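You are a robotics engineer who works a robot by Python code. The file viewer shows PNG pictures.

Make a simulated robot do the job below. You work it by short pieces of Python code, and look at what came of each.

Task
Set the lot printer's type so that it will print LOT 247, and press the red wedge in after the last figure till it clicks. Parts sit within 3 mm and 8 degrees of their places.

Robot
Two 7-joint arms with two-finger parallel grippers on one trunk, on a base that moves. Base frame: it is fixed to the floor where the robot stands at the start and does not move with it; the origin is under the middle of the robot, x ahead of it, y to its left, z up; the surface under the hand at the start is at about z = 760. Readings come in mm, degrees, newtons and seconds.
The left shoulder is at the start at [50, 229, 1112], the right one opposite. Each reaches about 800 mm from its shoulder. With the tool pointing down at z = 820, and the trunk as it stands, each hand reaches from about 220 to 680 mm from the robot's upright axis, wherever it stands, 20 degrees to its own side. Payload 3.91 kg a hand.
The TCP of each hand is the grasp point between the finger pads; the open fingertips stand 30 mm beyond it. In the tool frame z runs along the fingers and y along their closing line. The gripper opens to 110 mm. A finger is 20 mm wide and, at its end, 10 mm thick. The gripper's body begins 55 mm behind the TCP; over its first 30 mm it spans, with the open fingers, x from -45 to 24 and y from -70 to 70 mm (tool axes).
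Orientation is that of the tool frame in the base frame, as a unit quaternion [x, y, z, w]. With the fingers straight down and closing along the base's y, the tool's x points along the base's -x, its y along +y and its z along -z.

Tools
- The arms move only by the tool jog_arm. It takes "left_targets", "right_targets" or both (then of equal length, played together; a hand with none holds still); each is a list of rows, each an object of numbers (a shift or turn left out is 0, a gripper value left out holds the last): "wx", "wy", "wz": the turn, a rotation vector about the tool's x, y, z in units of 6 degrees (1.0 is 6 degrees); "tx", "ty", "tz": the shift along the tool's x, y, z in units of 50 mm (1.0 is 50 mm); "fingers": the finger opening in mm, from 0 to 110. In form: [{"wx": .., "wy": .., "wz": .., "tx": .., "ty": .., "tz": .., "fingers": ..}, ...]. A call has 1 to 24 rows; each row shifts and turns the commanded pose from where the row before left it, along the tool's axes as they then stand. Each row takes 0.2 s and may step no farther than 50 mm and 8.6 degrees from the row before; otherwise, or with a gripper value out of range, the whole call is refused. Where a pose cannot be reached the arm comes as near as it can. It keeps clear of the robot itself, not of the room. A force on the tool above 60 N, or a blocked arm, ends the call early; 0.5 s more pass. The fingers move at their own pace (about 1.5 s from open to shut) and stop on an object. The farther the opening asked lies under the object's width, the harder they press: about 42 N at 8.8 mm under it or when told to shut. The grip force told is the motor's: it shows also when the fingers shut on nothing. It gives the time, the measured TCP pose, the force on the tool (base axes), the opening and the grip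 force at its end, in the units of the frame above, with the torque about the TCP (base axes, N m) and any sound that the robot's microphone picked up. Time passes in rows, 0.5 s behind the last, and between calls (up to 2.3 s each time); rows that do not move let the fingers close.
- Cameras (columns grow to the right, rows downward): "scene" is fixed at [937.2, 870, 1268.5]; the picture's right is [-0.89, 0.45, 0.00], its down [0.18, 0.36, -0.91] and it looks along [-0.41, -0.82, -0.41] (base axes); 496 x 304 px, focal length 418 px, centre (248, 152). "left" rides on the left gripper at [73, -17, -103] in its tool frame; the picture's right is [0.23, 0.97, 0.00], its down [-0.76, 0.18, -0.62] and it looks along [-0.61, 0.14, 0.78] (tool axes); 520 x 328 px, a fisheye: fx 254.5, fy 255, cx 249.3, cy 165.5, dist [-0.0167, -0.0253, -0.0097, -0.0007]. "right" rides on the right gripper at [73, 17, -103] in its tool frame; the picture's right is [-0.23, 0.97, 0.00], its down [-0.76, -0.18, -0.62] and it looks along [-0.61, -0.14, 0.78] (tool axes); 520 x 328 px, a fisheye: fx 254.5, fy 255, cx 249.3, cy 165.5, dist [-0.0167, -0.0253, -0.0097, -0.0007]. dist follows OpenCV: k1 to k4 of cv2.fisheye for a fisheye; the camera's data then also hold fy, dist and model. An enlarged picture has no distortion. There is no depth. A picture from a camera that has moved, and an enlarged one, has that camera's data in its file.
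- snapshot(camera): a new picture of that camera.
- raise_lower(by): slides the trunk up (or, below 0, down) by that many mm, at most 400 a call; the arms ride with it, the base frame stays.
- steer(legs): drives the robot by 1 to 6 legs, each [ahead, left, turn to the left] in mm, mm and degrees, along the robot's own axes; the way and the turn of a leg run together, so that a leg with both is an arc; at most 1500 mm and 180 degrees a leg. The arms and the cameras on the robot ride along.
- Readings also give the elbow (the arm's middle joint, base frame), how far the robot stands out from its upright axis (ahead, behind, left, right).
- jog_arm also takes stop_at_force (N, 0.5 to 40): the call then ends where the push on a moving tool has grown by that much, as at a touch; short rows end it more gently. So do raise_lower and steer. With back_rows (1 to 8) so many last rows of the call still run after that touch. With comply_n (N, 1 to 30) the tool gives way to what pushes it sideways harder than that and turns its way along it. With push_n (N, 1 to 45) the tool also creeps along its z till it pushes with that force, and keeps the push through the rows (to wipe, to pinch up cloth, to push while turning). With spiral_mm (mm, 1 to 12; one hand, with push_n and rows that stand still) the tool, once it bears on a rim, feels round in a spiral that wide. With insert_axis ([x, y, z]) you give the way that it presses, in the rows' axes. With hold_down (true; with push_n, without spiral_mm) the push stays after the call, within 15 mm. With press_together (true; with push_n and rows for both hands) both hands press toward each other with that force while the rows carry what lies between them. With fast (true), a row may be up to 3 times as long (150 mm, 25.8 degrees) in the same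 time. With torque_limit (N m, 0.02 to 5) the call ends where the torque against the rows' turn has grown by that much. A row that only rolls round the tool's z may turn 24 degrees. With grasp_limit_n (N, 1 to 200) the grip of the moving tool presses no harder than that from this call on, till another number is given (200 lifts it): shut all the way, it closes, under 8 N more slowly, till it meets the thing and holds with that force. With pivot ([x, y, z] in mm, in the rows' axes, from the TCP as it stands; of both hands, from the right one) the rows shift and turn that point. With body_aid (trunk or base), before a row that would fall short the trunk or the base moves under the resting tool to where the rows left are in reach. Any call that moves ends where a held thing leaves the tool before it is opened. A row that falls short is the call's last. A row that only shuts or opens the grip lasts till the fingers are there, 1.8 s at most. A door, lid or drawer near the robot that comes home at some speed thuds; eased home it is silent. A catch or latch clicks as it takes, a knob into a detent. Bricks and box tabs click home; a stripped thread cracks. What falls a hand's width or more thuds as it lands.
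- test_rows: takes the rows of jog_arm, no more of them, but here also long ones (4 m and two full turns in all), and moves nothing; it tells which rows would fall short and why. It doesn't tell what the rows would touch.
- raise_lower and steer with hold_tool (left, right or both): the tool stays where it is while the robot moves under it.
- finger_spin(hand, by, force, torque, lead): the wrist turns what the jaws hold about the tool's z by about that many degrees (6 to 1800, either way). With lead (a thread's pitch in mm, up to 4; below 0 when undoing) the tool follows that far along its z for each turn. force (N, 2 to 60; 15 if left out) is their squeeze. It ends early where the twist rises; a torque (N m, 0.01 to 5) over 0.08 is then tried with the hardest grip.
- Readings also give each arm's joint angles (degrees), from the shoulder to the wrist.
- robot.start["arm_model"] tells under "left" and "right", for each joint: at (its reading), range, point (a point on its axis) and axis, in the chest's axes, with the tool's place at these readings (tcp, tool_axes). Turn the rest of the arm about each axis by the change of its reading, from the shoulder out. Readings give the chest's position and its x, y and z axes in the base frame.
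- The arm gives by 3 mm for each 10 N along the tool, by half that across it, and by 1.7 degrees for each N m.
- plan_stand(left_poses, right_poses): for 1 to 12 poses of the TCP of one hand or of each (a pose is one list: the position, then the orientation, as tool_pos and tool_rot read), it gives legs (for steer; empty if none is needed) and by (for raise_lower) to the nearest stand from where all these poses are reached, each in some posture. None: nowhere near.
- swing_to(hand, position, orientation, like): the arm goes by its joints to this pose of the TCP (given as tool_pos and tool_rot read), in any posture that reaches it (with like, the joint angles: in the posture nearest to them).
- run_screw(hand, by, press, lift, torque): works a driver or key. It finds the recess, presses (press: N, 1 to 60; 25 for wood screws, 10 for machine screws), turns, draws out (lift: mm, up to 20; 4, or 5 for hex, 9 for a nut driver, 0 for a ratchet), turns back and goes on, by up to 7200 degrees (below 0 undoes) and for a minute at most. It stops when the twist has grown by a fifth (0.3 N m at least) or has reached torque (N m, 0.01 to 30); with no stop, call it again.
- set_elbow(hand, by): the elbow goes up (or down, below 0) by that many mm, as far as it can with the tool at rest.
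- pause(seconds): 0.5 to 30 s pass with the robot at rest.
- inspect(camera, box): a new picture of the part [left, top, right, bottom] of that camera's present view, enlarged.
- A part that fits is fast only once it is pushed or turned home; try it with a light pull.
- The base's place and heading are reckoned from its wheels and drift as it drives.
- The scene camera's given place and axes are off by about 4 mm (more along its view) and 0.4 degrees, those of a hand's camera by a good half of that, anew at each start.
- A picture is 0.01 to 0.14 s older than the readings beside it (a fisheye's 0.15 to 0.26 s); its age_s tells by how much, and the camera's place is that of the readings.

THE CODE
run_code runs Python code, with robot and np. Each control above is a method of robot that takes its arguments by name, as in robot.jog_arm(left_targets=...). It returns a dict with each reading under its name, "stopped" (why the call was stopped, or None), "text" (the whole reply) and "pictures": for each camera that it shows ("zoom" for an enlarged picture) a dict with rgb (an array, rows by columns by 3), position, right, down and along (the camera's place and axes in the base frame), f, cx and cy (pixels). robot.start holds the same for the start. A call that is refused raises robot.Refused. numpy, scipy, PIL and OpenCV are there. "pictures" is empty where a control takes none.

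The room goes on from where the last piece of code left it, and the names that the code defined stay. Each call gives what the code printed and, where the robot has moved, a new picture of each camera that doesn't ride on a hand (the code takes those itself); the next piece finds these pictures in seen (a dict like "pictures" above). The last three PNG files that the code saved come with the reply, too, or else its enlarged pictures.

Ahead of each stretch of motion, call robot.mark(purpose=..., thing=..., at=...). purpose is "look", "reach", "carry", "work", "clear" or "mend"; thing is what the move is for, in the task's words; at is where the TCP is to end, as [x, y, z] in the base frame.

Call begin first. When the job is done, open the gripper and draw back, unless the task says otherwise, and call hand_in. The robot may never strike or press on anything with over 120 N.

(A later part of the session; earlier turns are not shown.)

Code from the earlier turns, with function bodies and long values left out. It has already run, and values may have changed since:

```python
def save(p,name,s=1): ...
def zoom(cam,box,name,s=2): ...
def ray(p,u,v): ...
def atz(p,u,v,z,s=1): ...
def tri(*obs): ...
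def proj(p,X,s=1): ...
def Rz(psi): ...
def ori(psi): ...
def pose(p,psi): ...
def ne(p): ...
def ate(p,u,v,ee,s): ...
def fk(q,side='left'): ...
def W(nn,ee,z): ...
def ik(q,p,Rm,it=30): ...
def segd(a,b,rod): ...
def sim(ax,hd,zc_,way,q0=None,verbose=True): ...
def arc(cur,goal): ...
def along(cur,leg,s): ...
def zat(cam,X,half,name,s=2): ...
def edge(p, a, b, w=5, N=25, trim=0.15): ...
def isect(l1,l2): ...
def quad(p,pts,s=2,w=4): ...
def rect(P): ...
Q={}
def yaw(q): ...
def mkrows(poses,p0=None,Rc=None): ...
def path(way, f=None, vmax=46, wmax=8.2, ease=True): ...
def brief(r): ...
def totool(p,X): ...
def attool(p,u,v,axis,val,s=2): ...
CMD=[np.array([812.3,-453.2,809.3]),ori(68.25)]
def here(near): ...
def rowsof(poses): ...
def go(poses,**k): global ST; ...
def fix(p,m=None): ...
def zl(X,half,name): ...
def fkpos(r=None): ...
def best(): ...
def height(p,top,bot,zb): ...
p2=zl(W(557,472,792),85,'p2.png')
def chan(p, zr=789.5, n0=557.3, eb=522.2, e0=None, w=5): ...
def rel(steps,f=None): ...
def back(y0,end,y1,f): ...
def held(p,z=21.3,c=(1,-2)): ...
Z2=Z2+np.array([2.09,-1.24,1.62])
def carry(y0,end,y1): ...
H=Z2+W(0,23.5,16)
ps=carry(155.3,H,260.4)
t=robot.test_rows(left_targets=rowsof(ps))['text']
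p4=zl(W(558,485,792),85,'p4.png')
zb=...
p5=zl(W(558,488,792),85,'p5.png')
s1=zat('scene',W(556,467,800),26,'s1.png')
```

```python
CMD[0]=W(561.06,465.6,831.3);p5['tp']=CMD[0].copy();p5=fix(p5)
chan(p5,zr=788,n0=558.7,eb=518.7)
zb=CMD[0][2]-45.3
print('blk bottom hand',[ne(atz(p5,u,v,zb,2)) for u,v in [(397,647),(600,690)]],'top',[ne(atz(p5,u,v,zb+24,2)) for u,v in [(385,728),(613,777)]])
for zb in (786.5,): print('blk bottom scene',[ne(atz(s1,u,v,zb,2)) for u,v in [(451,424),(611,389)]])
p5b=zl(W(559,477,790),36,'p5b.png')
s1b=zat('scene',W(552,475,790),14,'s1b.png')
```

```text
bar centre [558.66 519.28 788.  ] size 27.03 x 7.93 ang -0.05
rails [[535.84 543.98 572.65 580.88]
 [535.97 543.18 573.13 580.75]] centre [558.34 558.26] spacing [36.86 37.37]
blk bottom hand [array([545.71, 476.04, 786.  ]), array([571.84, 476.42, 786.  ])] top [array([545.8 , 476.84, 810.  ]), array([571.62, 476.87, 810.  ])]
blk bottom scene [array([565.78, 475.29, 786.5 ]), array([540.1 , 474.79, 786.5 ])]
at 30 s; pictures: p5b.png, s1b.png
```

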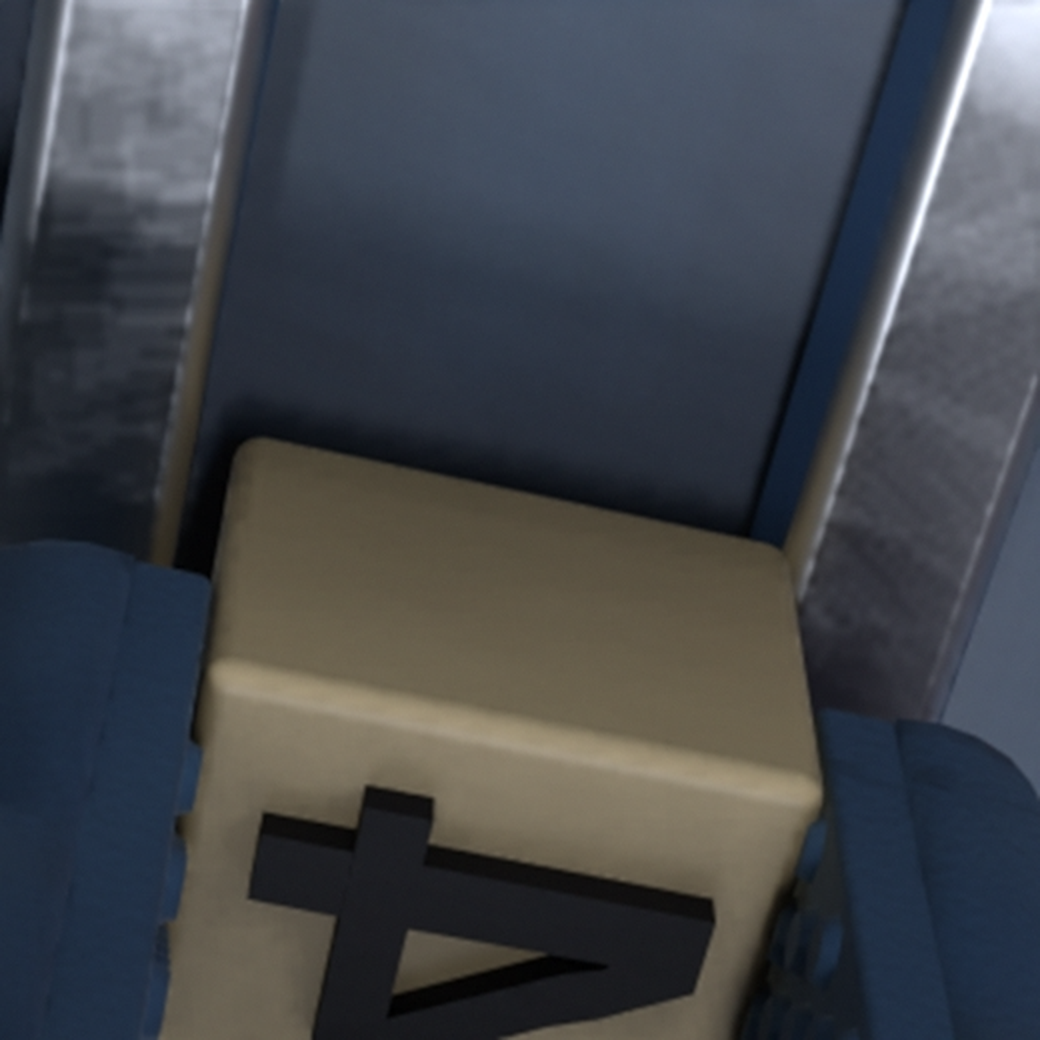

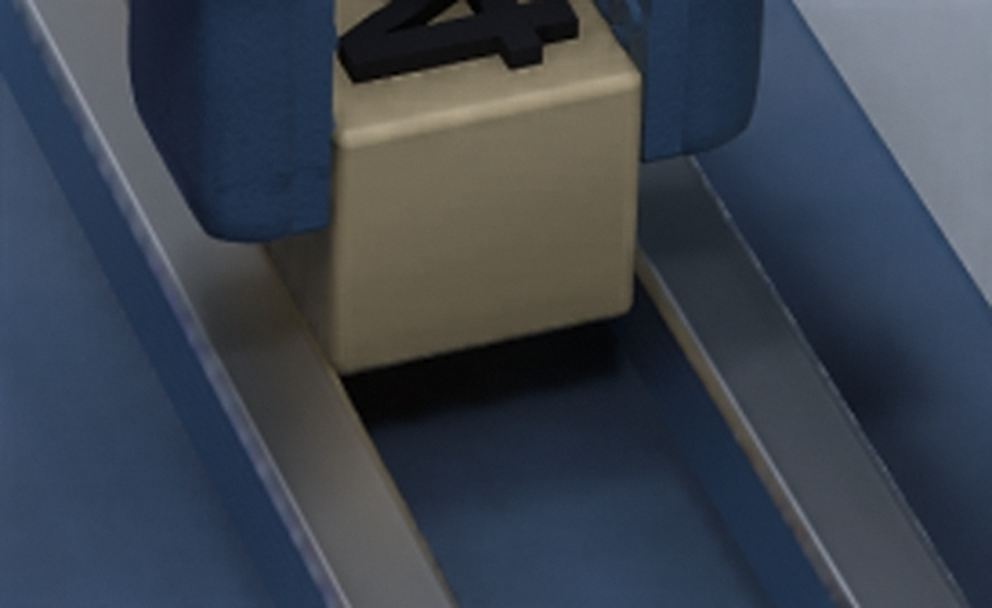

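```python
go(rel([(-0.3,0.3,-2),(0,0,-2.8),(0,0,-2),(0,0,-1.4),(0,0,-1.2)]),stop_at_force=5)
print(best()[2])
p6=zl(W(558,488,792),85,'p6.png')
s1=zat('scene',W(556,467,800),26,'s1.png')
```

```text
5 rows, aim [631.87 363.66 821.9 ] ne [560.75 465.89 821.9 ] read-aim (ne) [-1.32  1.95  2.2 ]
t 31.2 stop None pos [630.9, 365.8, 824.1] yaw -99.7 tilt [-0.01, -0.16] F [0.4, -0.5, 1.3] T [-0.03, -0.09, 0.0] w 24.8 25.1 
 q [104.6, 132.1, -105.7, 66.7, -97.0, 81.9, 55.8] elbow [373.6, 226.2, 1060.2] chest [178.7, -227.6, 1113.4]
  >> left joints allow a turn about the tool's z of: [220.0, -120.0]
[[632.07 364.94 823.85]
 [630.9  365.8  824.1 ]
 [631.76 365.39 824.51]]
at 31 s; pictures: scene, p6.png, s1.png
```

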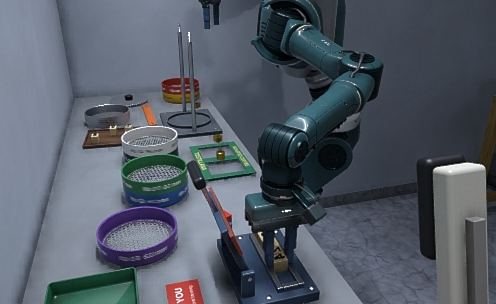

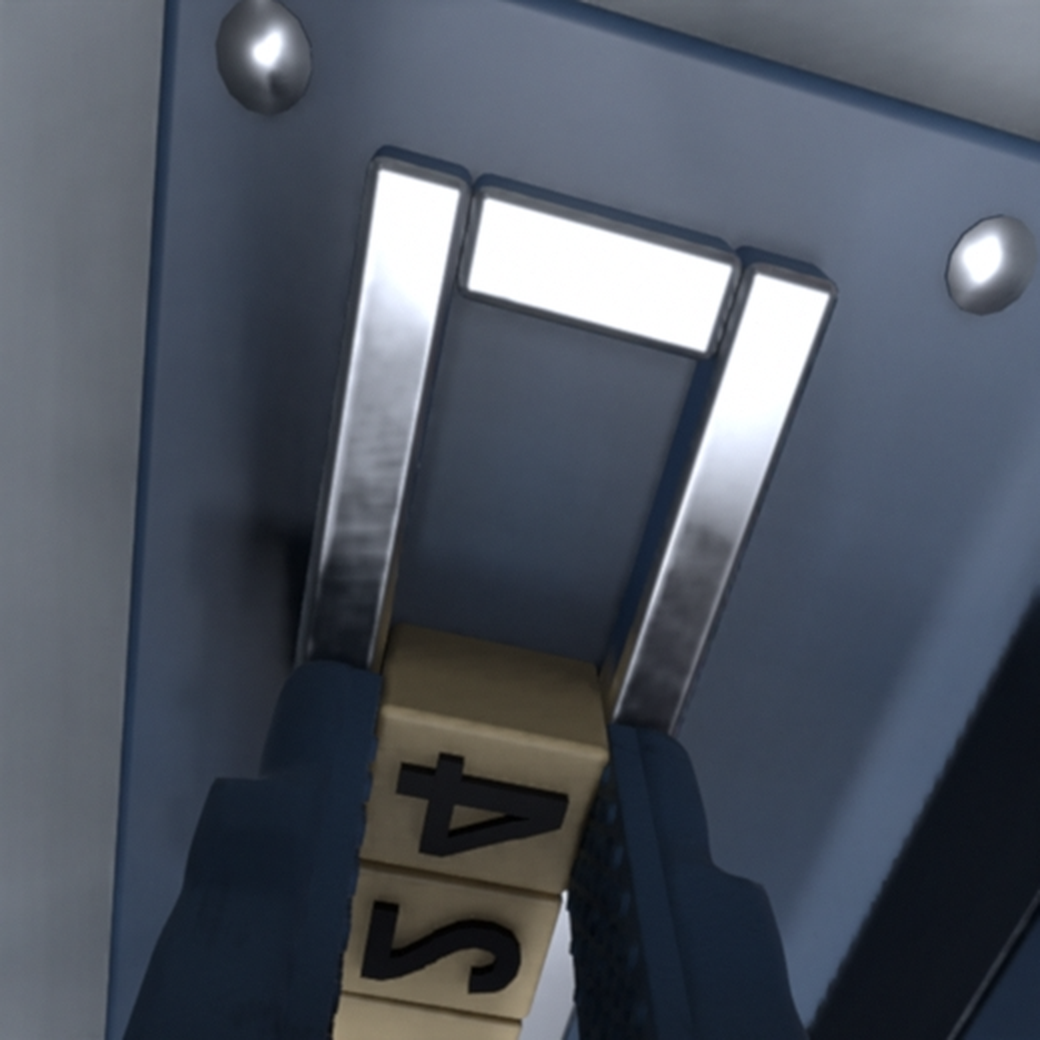

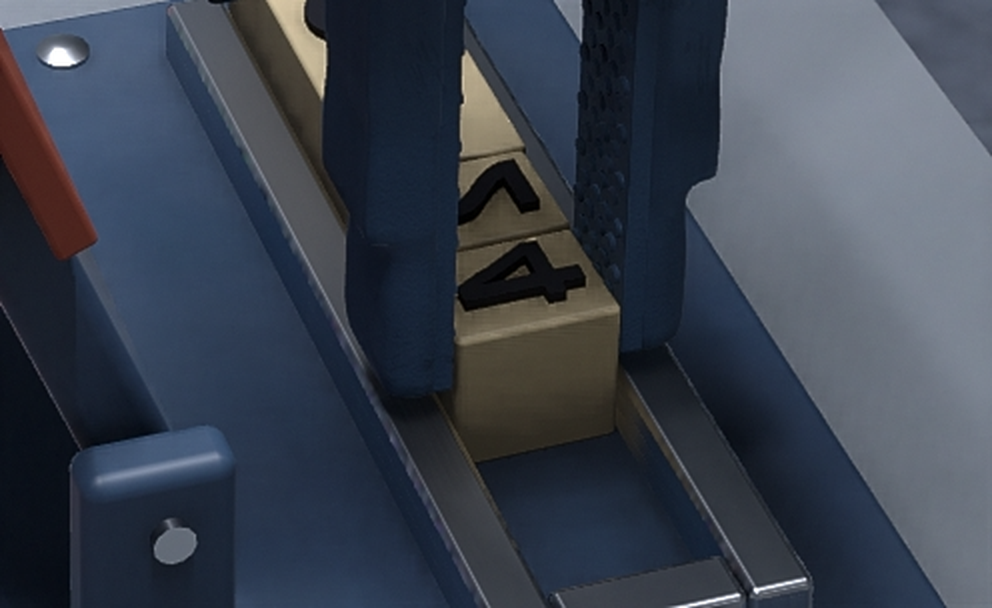

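```python
print('front top',[ne(atz(s1,u,v,802,2)) for u,v in [(456,341),(619,308)]],'bottom',[ne(atz(s1,u,v,778,2)) for u,v in [(478,461),(614,433)]])
CMD[0]=np.array([631.7,365.2,823.4]);Z4=CMD[0].copy()
B7=np.array([714.8,-449.8,788]);Y7=150.2
ps=[(CMD[0].copy(),CMD[1],38)]+back(260.4,np.r_[B7[:2],849],Y7,44)
print(len(ps),np.array([ne(p[0]) for p in ps])[-8:])
t=robot.test_rows(left_targets=rowsof(ps))['text'];print(t);assert 'every row' in t
robot.mark(purpose='clear',thing='type figure 4',at=[float(x) for x in ps[1][0]])
go(ps[:2])
c2=zl(W(557,485,795),85,'c2.png')
robot.mark(purpose='reach',thing='type figure 7',at=[float(B7[0]),float(B7[1]),809])
go(ps[2:])
pb,Rb,P,Rs=best();print(P,[np.round(np.degrees((x*CMD[1].inv()).as_rotvec()),2).tolist() for x in Rs])
a3=zl(B7+[0,0,5],75,'a3.png')
s1=zat('scene',W(556,470,795),30,'s1.png')
```

```text
front top [array([565.52, 475.62, 802.  ]), array([539.74, 475.51, 802.  ])] bottom [array([561.06, 474.75, 778.  ]), array([539.25, 474.77, 778.  ])]
22 [[ 713.09  -57.16  930.95]
 [ 721.31 -101.76  927.36]
 [ 729.55 -146.25  922.57]
 [ 738.04 -190.52  916.43]
 [ 747.09 -234.41  908.63]
 [ 758.42 -275.36  893.74]
 [ 773.32 -306.85  864.59]
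 [ 780.92 -321.57  849.  ]]
every row is in reach
2 rows, aim [631.7 365.2 851.4] ne [560.32 467.38 851.4 ] read-aim (ne) [-1.62  1.75 -0.2 ]
t 32.3 stop None pos [630.4, 367.2, 851.2] yaw -99.7 tilt [0.16, -0.01] F [0.0, 0.1, -0.6] T [0.0, 0.01, -0.01] w 38.0 0.0 
 q [101.0, 132.5, -101.1, 68.5, -95.7, 84.6, 56.4] elbow [365.1, 227.2, 1070.6] chest [178.9, -227.4, 1113.3]
  >> left joints allow a turn about the tool's z of: [220.0, -120.0]
20 rows, aim [ 714.8 -449.8  849. ] ne [ 780.92 -321.57  849.  ] read-aim (ne) [-4.05 -1.82  0.6 ]
t 36.9 stop None pos [710.5, -450.9, 849.6] yaw -209.7 tilt [0.03, 0.11] F [0.2, -0.1, 0.1] T [-0.02, 0.0, 0.01] w 44.0 0.0 
 q [85.0, 28.1, -95.6, 72.7, -91.9, 81.2, 54.4] elbow [662.3, -157.5, 1084.3] chest [178.7, -227.3, 1113.0]
  >> left joints allow a turn about the tool's z of: [220.0, -110.0]
[[ 713.13 -451.89  848.85]
 [ 710.5  -450.9   849.6 ]
 [ 712.22 -450.49  849.39]] [[0.1, 0.05, 0.12], [0.11, -0.03, 0.14], [0.11, -0.01, 0.22]]
at 37 s; pictures: scene, c2.png, a3.png, s1.png
```

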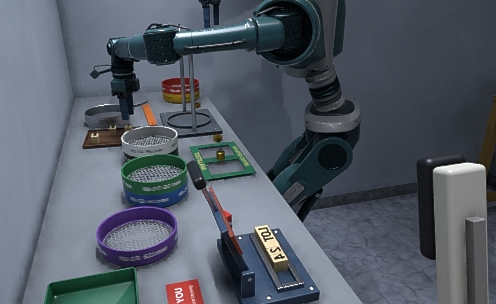

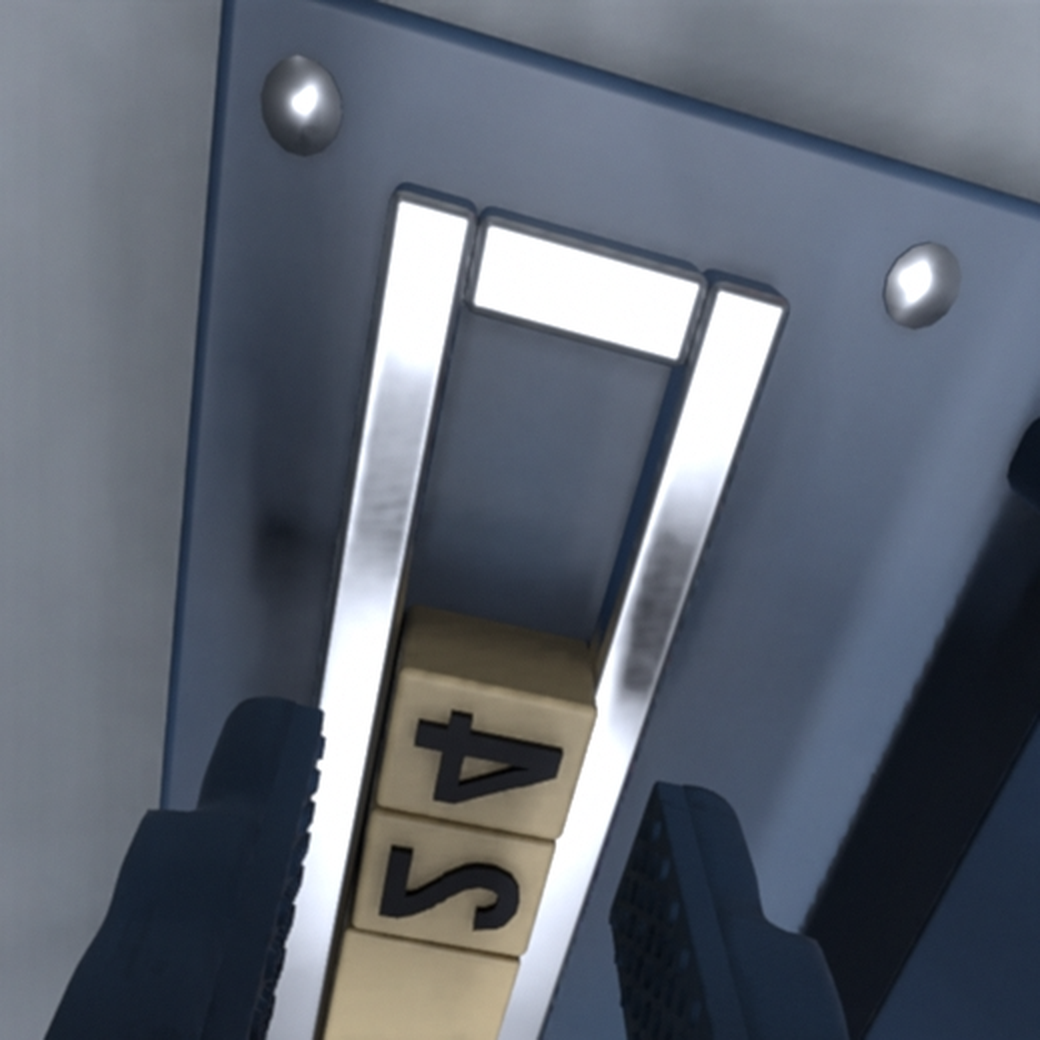

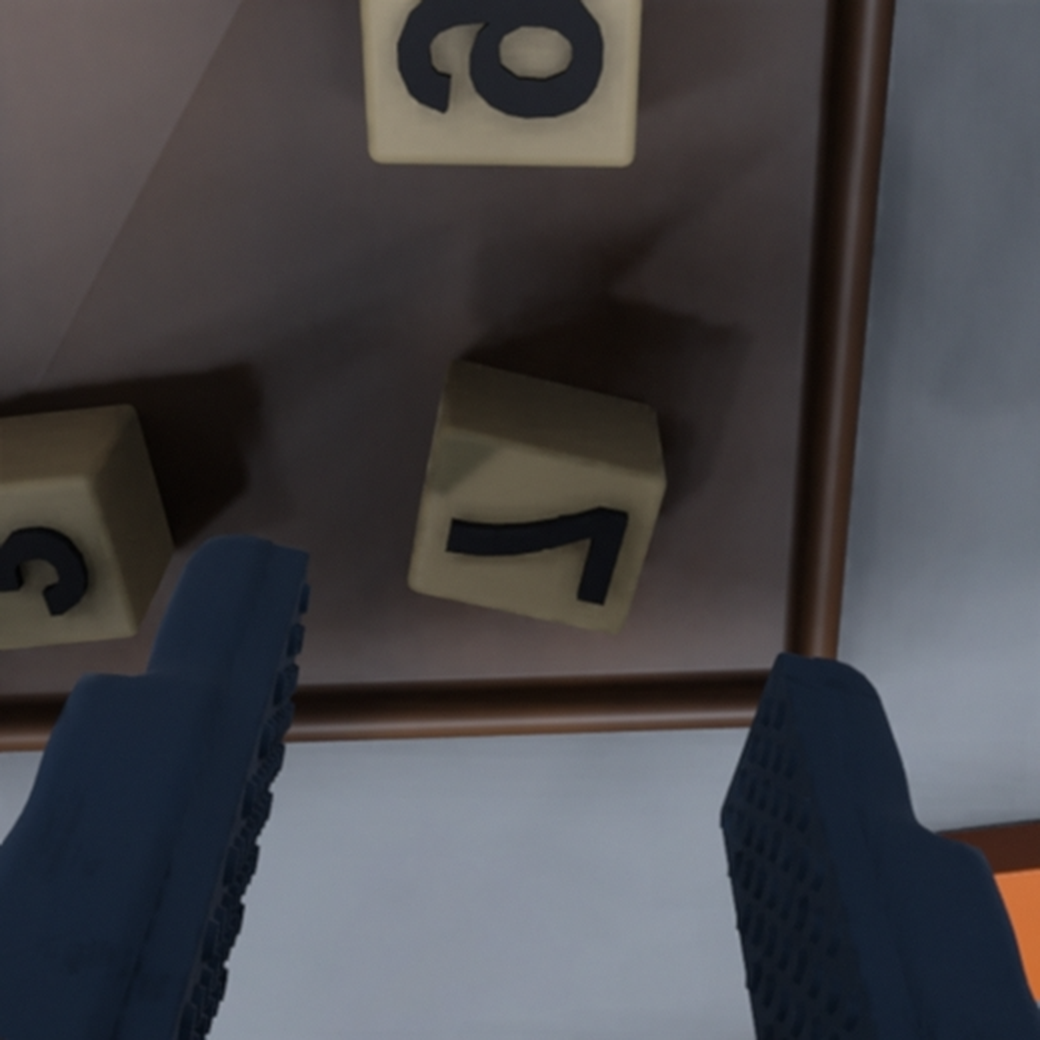

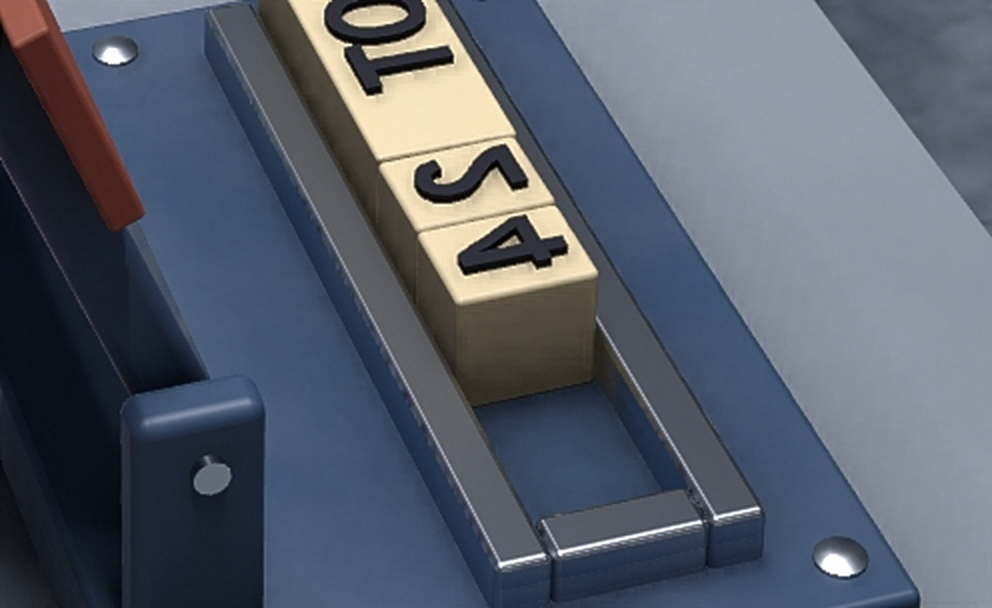

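```python
man=[(439,424),(667,475),(621,636),(406,586)]
Q['a3','7']=quad(a3,man,w=3)
X=np.array([attool(a3,*c,2,61.4,1) for c in Q['a3','7']]);Xm=np.array([attool(a3,*c,2,61.4,2) for c in man]);print(rect(X),'|',rect(Xm))
c=(X.mean(0)+Xm.mean(0))/2
a=(X+Xm)[1]-(X+Xm)[0]+(X+Xm)[2]-(X+Xm)[3];ang=np.degrees(np.arctan2(a[1],a[0]))
assert np.linalg.norm(X.mean(0)-Xm.mean(0))<0.7 and abs(ang-89.7)<3 and abs(c[0])<6 and abs(c[1]+2)<6
G=CMD[0]+CMD[1].apply([c[0],c[1]+2.1,40.0]);y=Y7-(ang-89.7);print(G,y)
go(path([here(150),(G,y)],f=44,vmax=22)+[(G,ori(y),44),(G,ori(y),19)])
g3=zl(G+[0,0,-22],60,'g3.png');held(g3);print(best()[2])
```

```text
c [ 3.46 -2.44 61.4 ]  a 26.1@90.4  b 19.8@179.7 | c [ 3.56 -2.28 61.4 ]  a 25.8@90.3  b 19.8@-179.8
[ 717.97 -451.32  809.  ] 149.52630648520693
4 rows, aim [ 717.97 -451.32  809.  ] ne [ 784.3  -322.53  809.  ] read-aim (ne) [-1.    0.05 -0.4 ]
t 38.6 stop None pos [717.0, -451.1, 808.6] yaw -210.6 tilt [-0.28, -0.16] F [0.8, -0.2, -0.1] T [0.0, 0.0, 0.01] w 25.0 25.3 
 q [81.2, 26.7, -96.6, 68.8, -93.5, 77.3, 51.3] elbow [656.3, -163.3, 1069.7] chest [178.8, -227.4, 1113.0]
  >> left joints allow a turn about the tool's z of: [220.0, -120.0]
[[345.72 362.53]
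 [721.71 424.74]
 [636.87 693.16]
 [308.15 628.13]]
c [ 0.6  -2.25 21.3 ]  a 25.0@88.7  b 21.9@178.6
[[ 717.77 -452.18  808.81]
 [ 717.   -451.1   808.6 ]
 [ 717.63 -451.09  810.07]]
at 39 s; pictures: scene, g3.png
```

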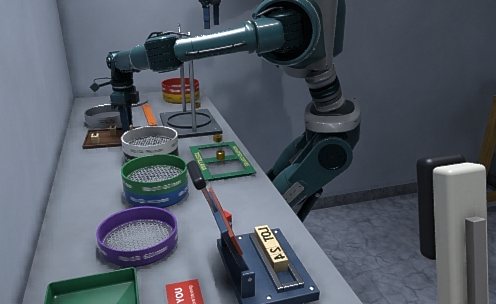

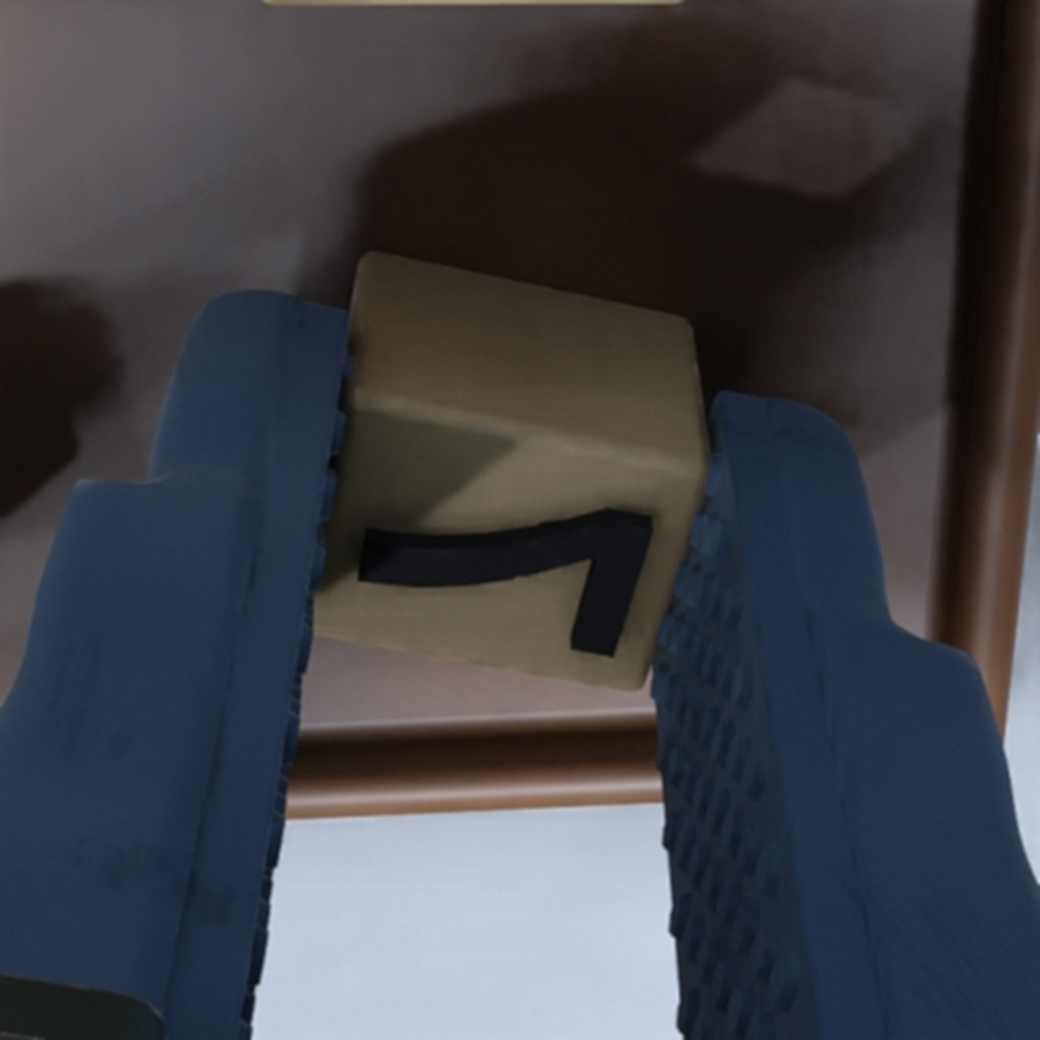

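```python
H=Z4+W(0,24,16)
ps=carry(y,H,260.4);print(len(ps),np.array([ne(p[0]) for p in ps])[[0,1,2,3,4,-6,-5,-4,-3,-2,-1]])
t=robot.test_rows(left_targets=rowsof(ps))['text'];print(t)
assert 'every row' in t
robot.mark(purpose='carry',thing='type figure 7',at=[float(x) for x in Z4+W(0,21.4,0)])
go(ps)
p7=zl(W(558,497,792),75,'p7.png')
s1=zat('scene',W(556,487,805),26,'s1.png')
print(best()[2]);chan(p7,zr=789,n0=558,eb=520.5);
```

```text
24 [[ 784.3  -322.53  839.  ]
 [ 779.34 -312.03  860.96]
 [ 769.94 -289.68  898.96]
 [ 758.59 -251.4   917.64]
 [ 748.37 -208.25  926.16]
 [ 574.67  393.58  911.4 ]
 [ 567.11  436.17  898.43]
 [ 560.5   476.36  879.29]
 [ 560.32  492.38  863.4 ]
 [ 560.32  492.08  849.4 ]
 [ 560.32  491.38  839.4 ]]
every row is in reach
24 rows, aim [635.78 388.85 839.4 ] ne [560.32 491.38 839.4 ] read-aim (ne) [-2.46 -0.37 -0.9 ]
t 43.8 stop None pos [633.3, 388.9, 838.5] yaw -99.6 tilt [-0.09, -0.07] F [0.0, 0.5, -0.4] T [0.02, -0.01, 0.02] w 25.0 25.3 
 q [104.6, 129.2, -103.3, 59.2, -97.0, 83.9, 51.0] elbow [385.0, 223.8, 1062.9] chest [177.6, -227.4, 1113.9]
  >> left joints allow a turn about the tool's z of: [220.0, -120.0]
[[635.85 388.54 839.3 ]
 [633.3  388.9  838.5 ]
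 [633.31 388.63 838.64]]
bar centre [558.8  521.66 789.  ] size 24.28 x 7.92 ang -0.14
rails [[536.71 544.18 573.38 580.98]
 [536.65 544.25 573.34 580.92]] centre [558.81 558.79] spacing [36.73 36.68]
at 44 s; pictures: scene, p7.png, s1.png
```

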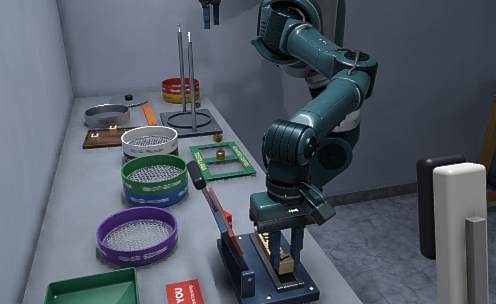

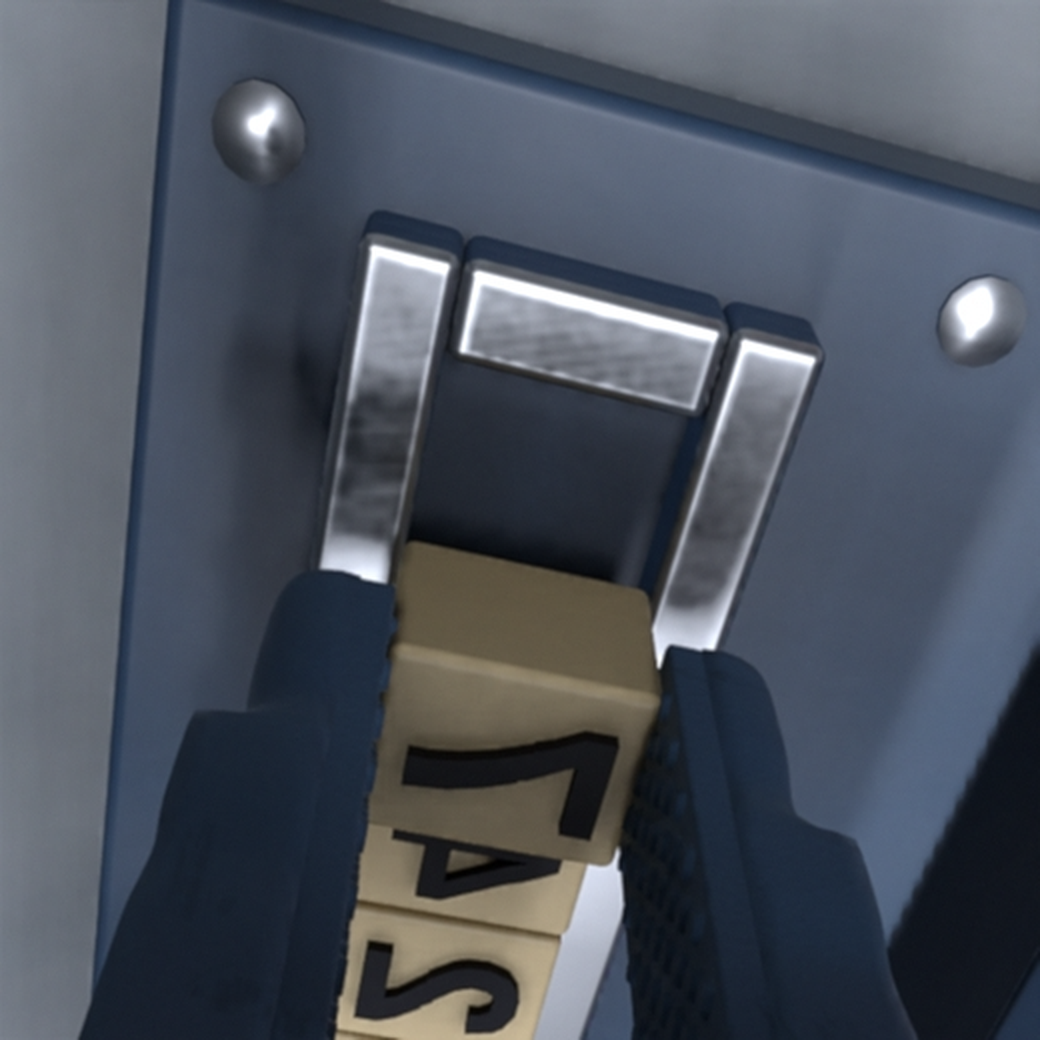

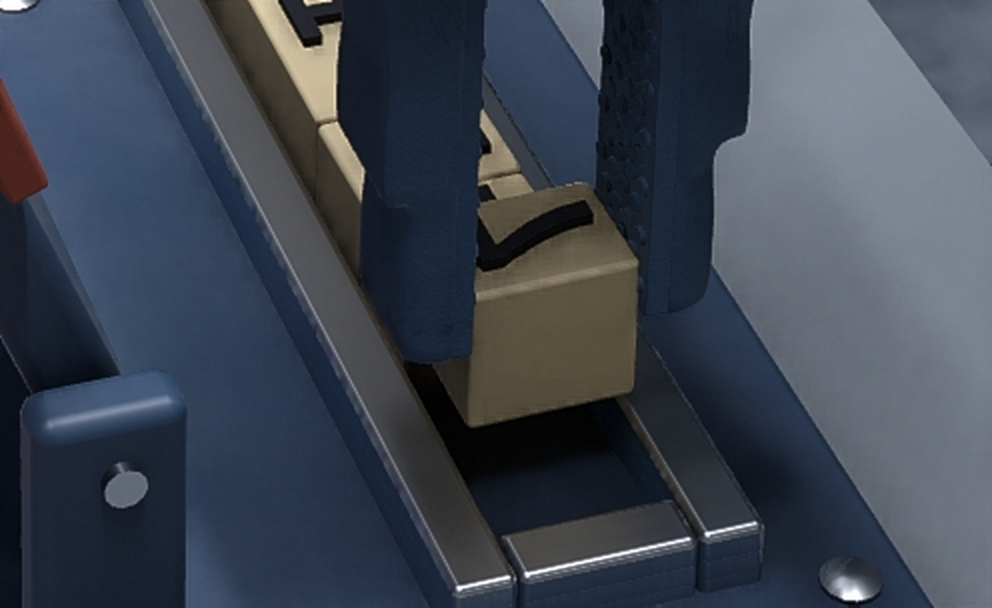

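```python
chan(p7,zr=787.8,n0=558.8,eb=521.6)
zb=CMD[0][2]-45.3
print('blk bottom hand',[ne(atz(p7,u,v,zb,2)) for u,v in [(406,539),(648,591)]],'top',[ne(atz(p7,u,v,zb+24,2)) for u,v in [(393,641),(661,696),(613,868)]])
for zb in (793,794): print('blk bottom scene',[ne(atz(s1,u,v,zb,2)) for u,v in [(469,428),(633,392)]],[ne(atz(s1,u,v,zb+23.6,2)) for u,v in [(474,297),(639,262)]])
print('in tool now',attool(p7,406,539,2,45.3),attool(p7,648,591,2,45.3),attool(p7,661,696,2,21.3),'at grasp',attool(g3,361,249,2,45.3),attool(g3,692,317,2,45.3),attool(g3,710,467,2,21.3))
```

```text
bar centre [558.92 521.33 787.8 ] size 24.47 x 7.98 ang -0.14
rails [[536.65 544.2  573.61 581.28]
 [536.6  544.25 573.58 581.22]] centre [558.93 558.91] spacing [37.02 36.97]
blk bottom hand [array([545.15, 499.84, 794.1 ]), array([570.87, 500.09, 794.1 ])] top [array([545.41, 500.55, 818.1 ]), array([570.41, 500.78, 818.1 ]), array([571.22, 481.09, 818.1 ])]
blk bottom scene [array([563.83, 497.67, 793.  ]), array([538.23, 497.3 , 793.  ])] [array([563.9 , 497.82, 816.6 ]), array([538.49, 497.43, 816.6 ])]
blk bottom scene [array([564.27, 498.76, 794.  ]), array([538.73, 498.39, 794.  ])] [array([564.36, 498.97, 817.6 ]), array([539.01, 498.58, 817.6 ])]
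in tool now [  8.51 -15.14  45.3 ] [ 8.67 10.58 45.3 ] [ 9.37 10.13 21.3 ] at grasp [  8.39 -15.35  45.3 ] [ 8.8  10.55 45.3 ] [ 8.92 10.3  21.3 ]
at 44 s; pictures: none, as the robot has not moved
```

```python
go(rel([(0.8,-0.3,-3),(0,-0.3,-2.6),(0,-0.3,-2.6),(0,-0.2,-3),(0,-0.2,-2),(0,0,-1.4),(0,0,-1.2),(0,0,-1.0)]),stop_at_force=6)
print(best()[2])
p8=zl(W(558,497,792),75,'p8.png')
s1=zat('scene',W(556,487,800),26,'s1.png')
```

```text
8 rows, aim [636.35 387.43 822.6 ] ne [561.12 490.08 822.6 ] read-aim (ne) [-1.35 -1.28  2.7 ]
t 45.6 stop None pos [634.8, 386.4, 825.3] yaw -99.6 tilt [0.0, 0.0] F [-1.2, 1.1, 5.1] T [-0.02, -0.02, 0.01] w 25.0 25.1 
 q [106.8, 129.3, -105.6, 58.8, -97.8, 82.6, 50.9] elbow [387.3, 223.3, 1056.4] chest [177.2, -227.8, 1113.4]
  >> left joints allow a turn about the tool's z of: [220.0, -120.0]
[[635.35 386.31 824.35]
 [634.8  386.4  825.3 ]
 [633.72 386.38 824.45]]
at 46 s; pictures: scene, p8.png, s1.png
```

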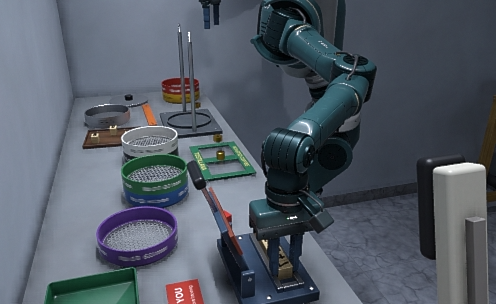

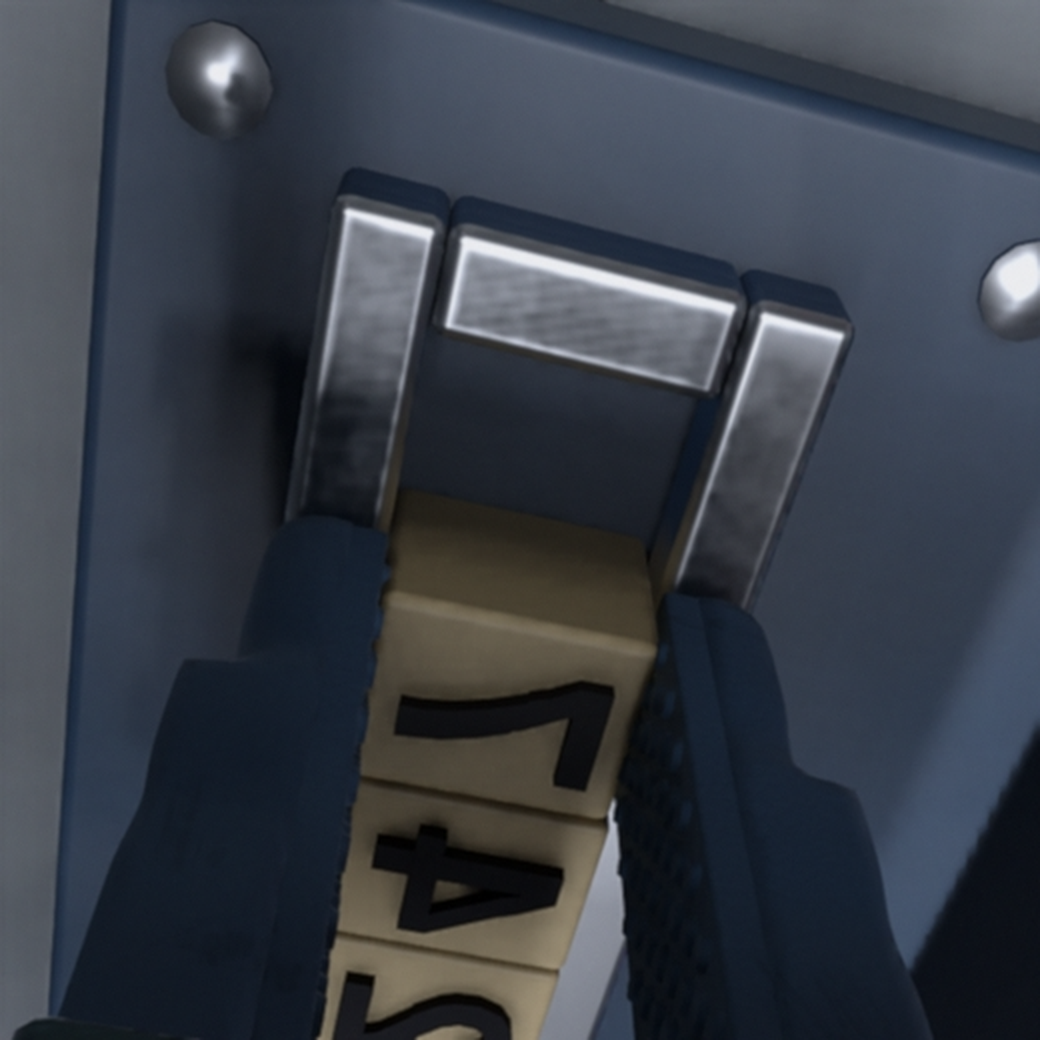

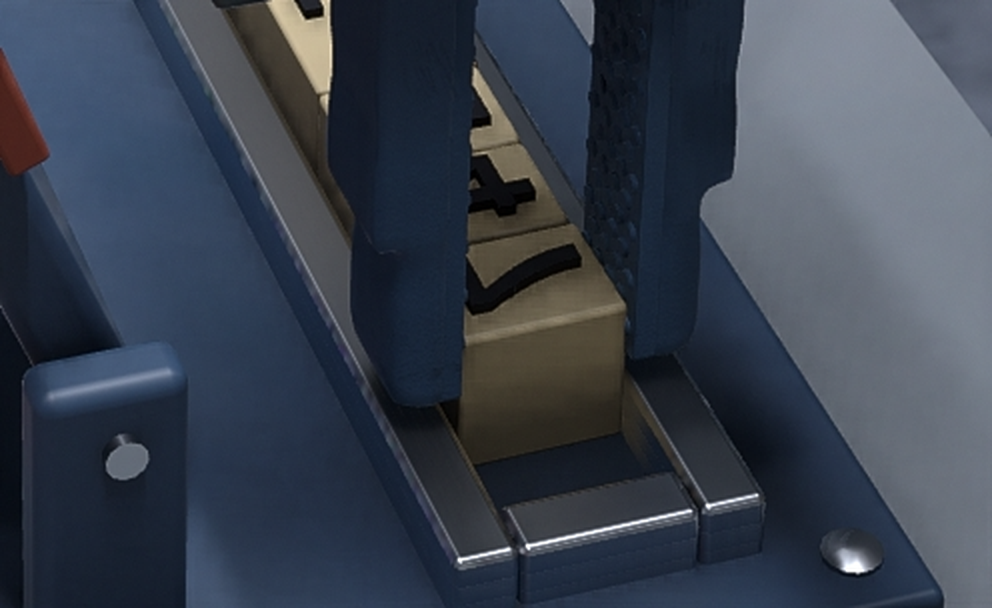

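```python
print('front top',[ne(atz(s1,u,v,802,2)) for u,v in [(464,340),(626,305)]],'bottom',[ne(atz(s1,u,v,778,2)) for u,v in [(478,464),(621,432)]])
Z7=CMD[0].copy()
BW=np.array([645,166,787.]);YW=196.0
lift=CMD[0]+[0,0,29]
ps=[(CMD[0].copy(),CMD[1],38),(lift,CMD[1],None)]+path([(lift,260.4),(W(564,430,872),249),(W(585,325,872),217),(np.r_[BW[:2],848],YW)],f=44,vmax=42)
for p,R_,_ in ps: print(ne(p),'cam',ne(p+R_.apply([82,-19,-114])))
t=robot.test_rows(left_targets=rowsof(ps))['text'];print(t);assert 'every row' in t
robot.mark(purpose='clear',thing='type figure 7',at=[float(x) for x in ps[1][0]])
go(ps[:2])
c3=zl(W(558,500,795),55,'c3.png')
robot.mark(purpose='reach',thing='red wedge',at=[float(BW[0]),float(BW[1]),807])
go(ps[2:])
pb,Rb,P,Rs=best();print(P,[np.round(np.degrees((x*CMD[1].inv()).as_rotvec()),2).tolist() for x in Rs])
a4=zl(BW+[0,0,0],60,'a4.png')
s1=zat('scene',W(556,480,795),30,'s1.png')
```

```text
front top [array([564.14, 495.28, 802.  ]), array([538.93, 494.9 , 802.  ])] bottom [array([560.93, 494.6 , 778.  ]), array([538.33, 494.26, 778.  ])]
[561.12 490.08 822.6 ] cam [541.83 572.02 936.6 ]
[561.12 490.08 851.6 ] cam [541.83 572.02 965.6 ]
[561.43 468.9  860.57] cam [547.4  551.89 974.57]
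[563.92 430.39 872.  ] cam [561.07 514.51 986.  ]
[569.59 398.82 872.  ] cam [578.72 482.49 986.  ]
[574.91 371.47 872.  ] cam [595.84 453.   986.  ]
[580.1  346.74 872.  ] cam [612.4  424.47 986.  ]
[585.38 323.36 871.97] cam [628.39 395.71 985.97]
[592.73 301.68 866.37] cam [645.59 367.18 980.37]
[602.3 282.3 854.6] cam [663.93 339.62 968.6 ]
[607.33 273.36 848.  ] cam [672.89 326.15 962.  ]
every row is in reach
2 rows, aim [636.35 387.43 851.6 ] ne [561.12 490.08 851.6 ] read-aim (ne) [-0.27 -1.09  0.4 ]
t 47.1 stop None pos [635.9, 386.4, 852.0] yaw -99.6 tilt [-0.09, -0.07] F [0.5, 0.2, 0.0] T [0.02, 0.0, -0.01] w 38.0 0.1 
 q [102.9, 129.3, -100.9, 60.6, -96.7, 85.4, 51.9] elbow [382.0, 226.3, 1070.1] chest [178.8, -226.5, 1112.6]
  >> left joints allow a turn about the tool's z of: [220.0, -120.0]
9 rows, aim [645. 166. 848.] ne [607.33 273.36 848.  ] read-aim (ne) [-1.31 -0.63 -0.4 ]
t 49.4 stop None pos [643.6, 165.6, 847.6] yaw -164.1 tilt [-0.15, 0.21] F [-0.1, -0.3, -0.5] T [-0.02, 0.03, 0.03] w 43.5 0.0 
 q [99.5, 134.9, -106.1, 110.2, -99.6, 83.9, 31.9] elbow [350.6, 229.9, 1073.8] chest [178.6, -226.6, 1113.0]
  >> left joints allow a turn about the tool's z of: [200.0, -140.0]
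[[643.39 165.11 847.98]
 [643.6  165.6  847.6 ]
 [642.76 166.08 847.07]] [[0.14, 0.3, 0.06], [0.21, 0.15, -0.13], [0.12, 0.27, 0.1]]
at 49 s; pictures: scene, c3.png, a4.png, s1.png
```

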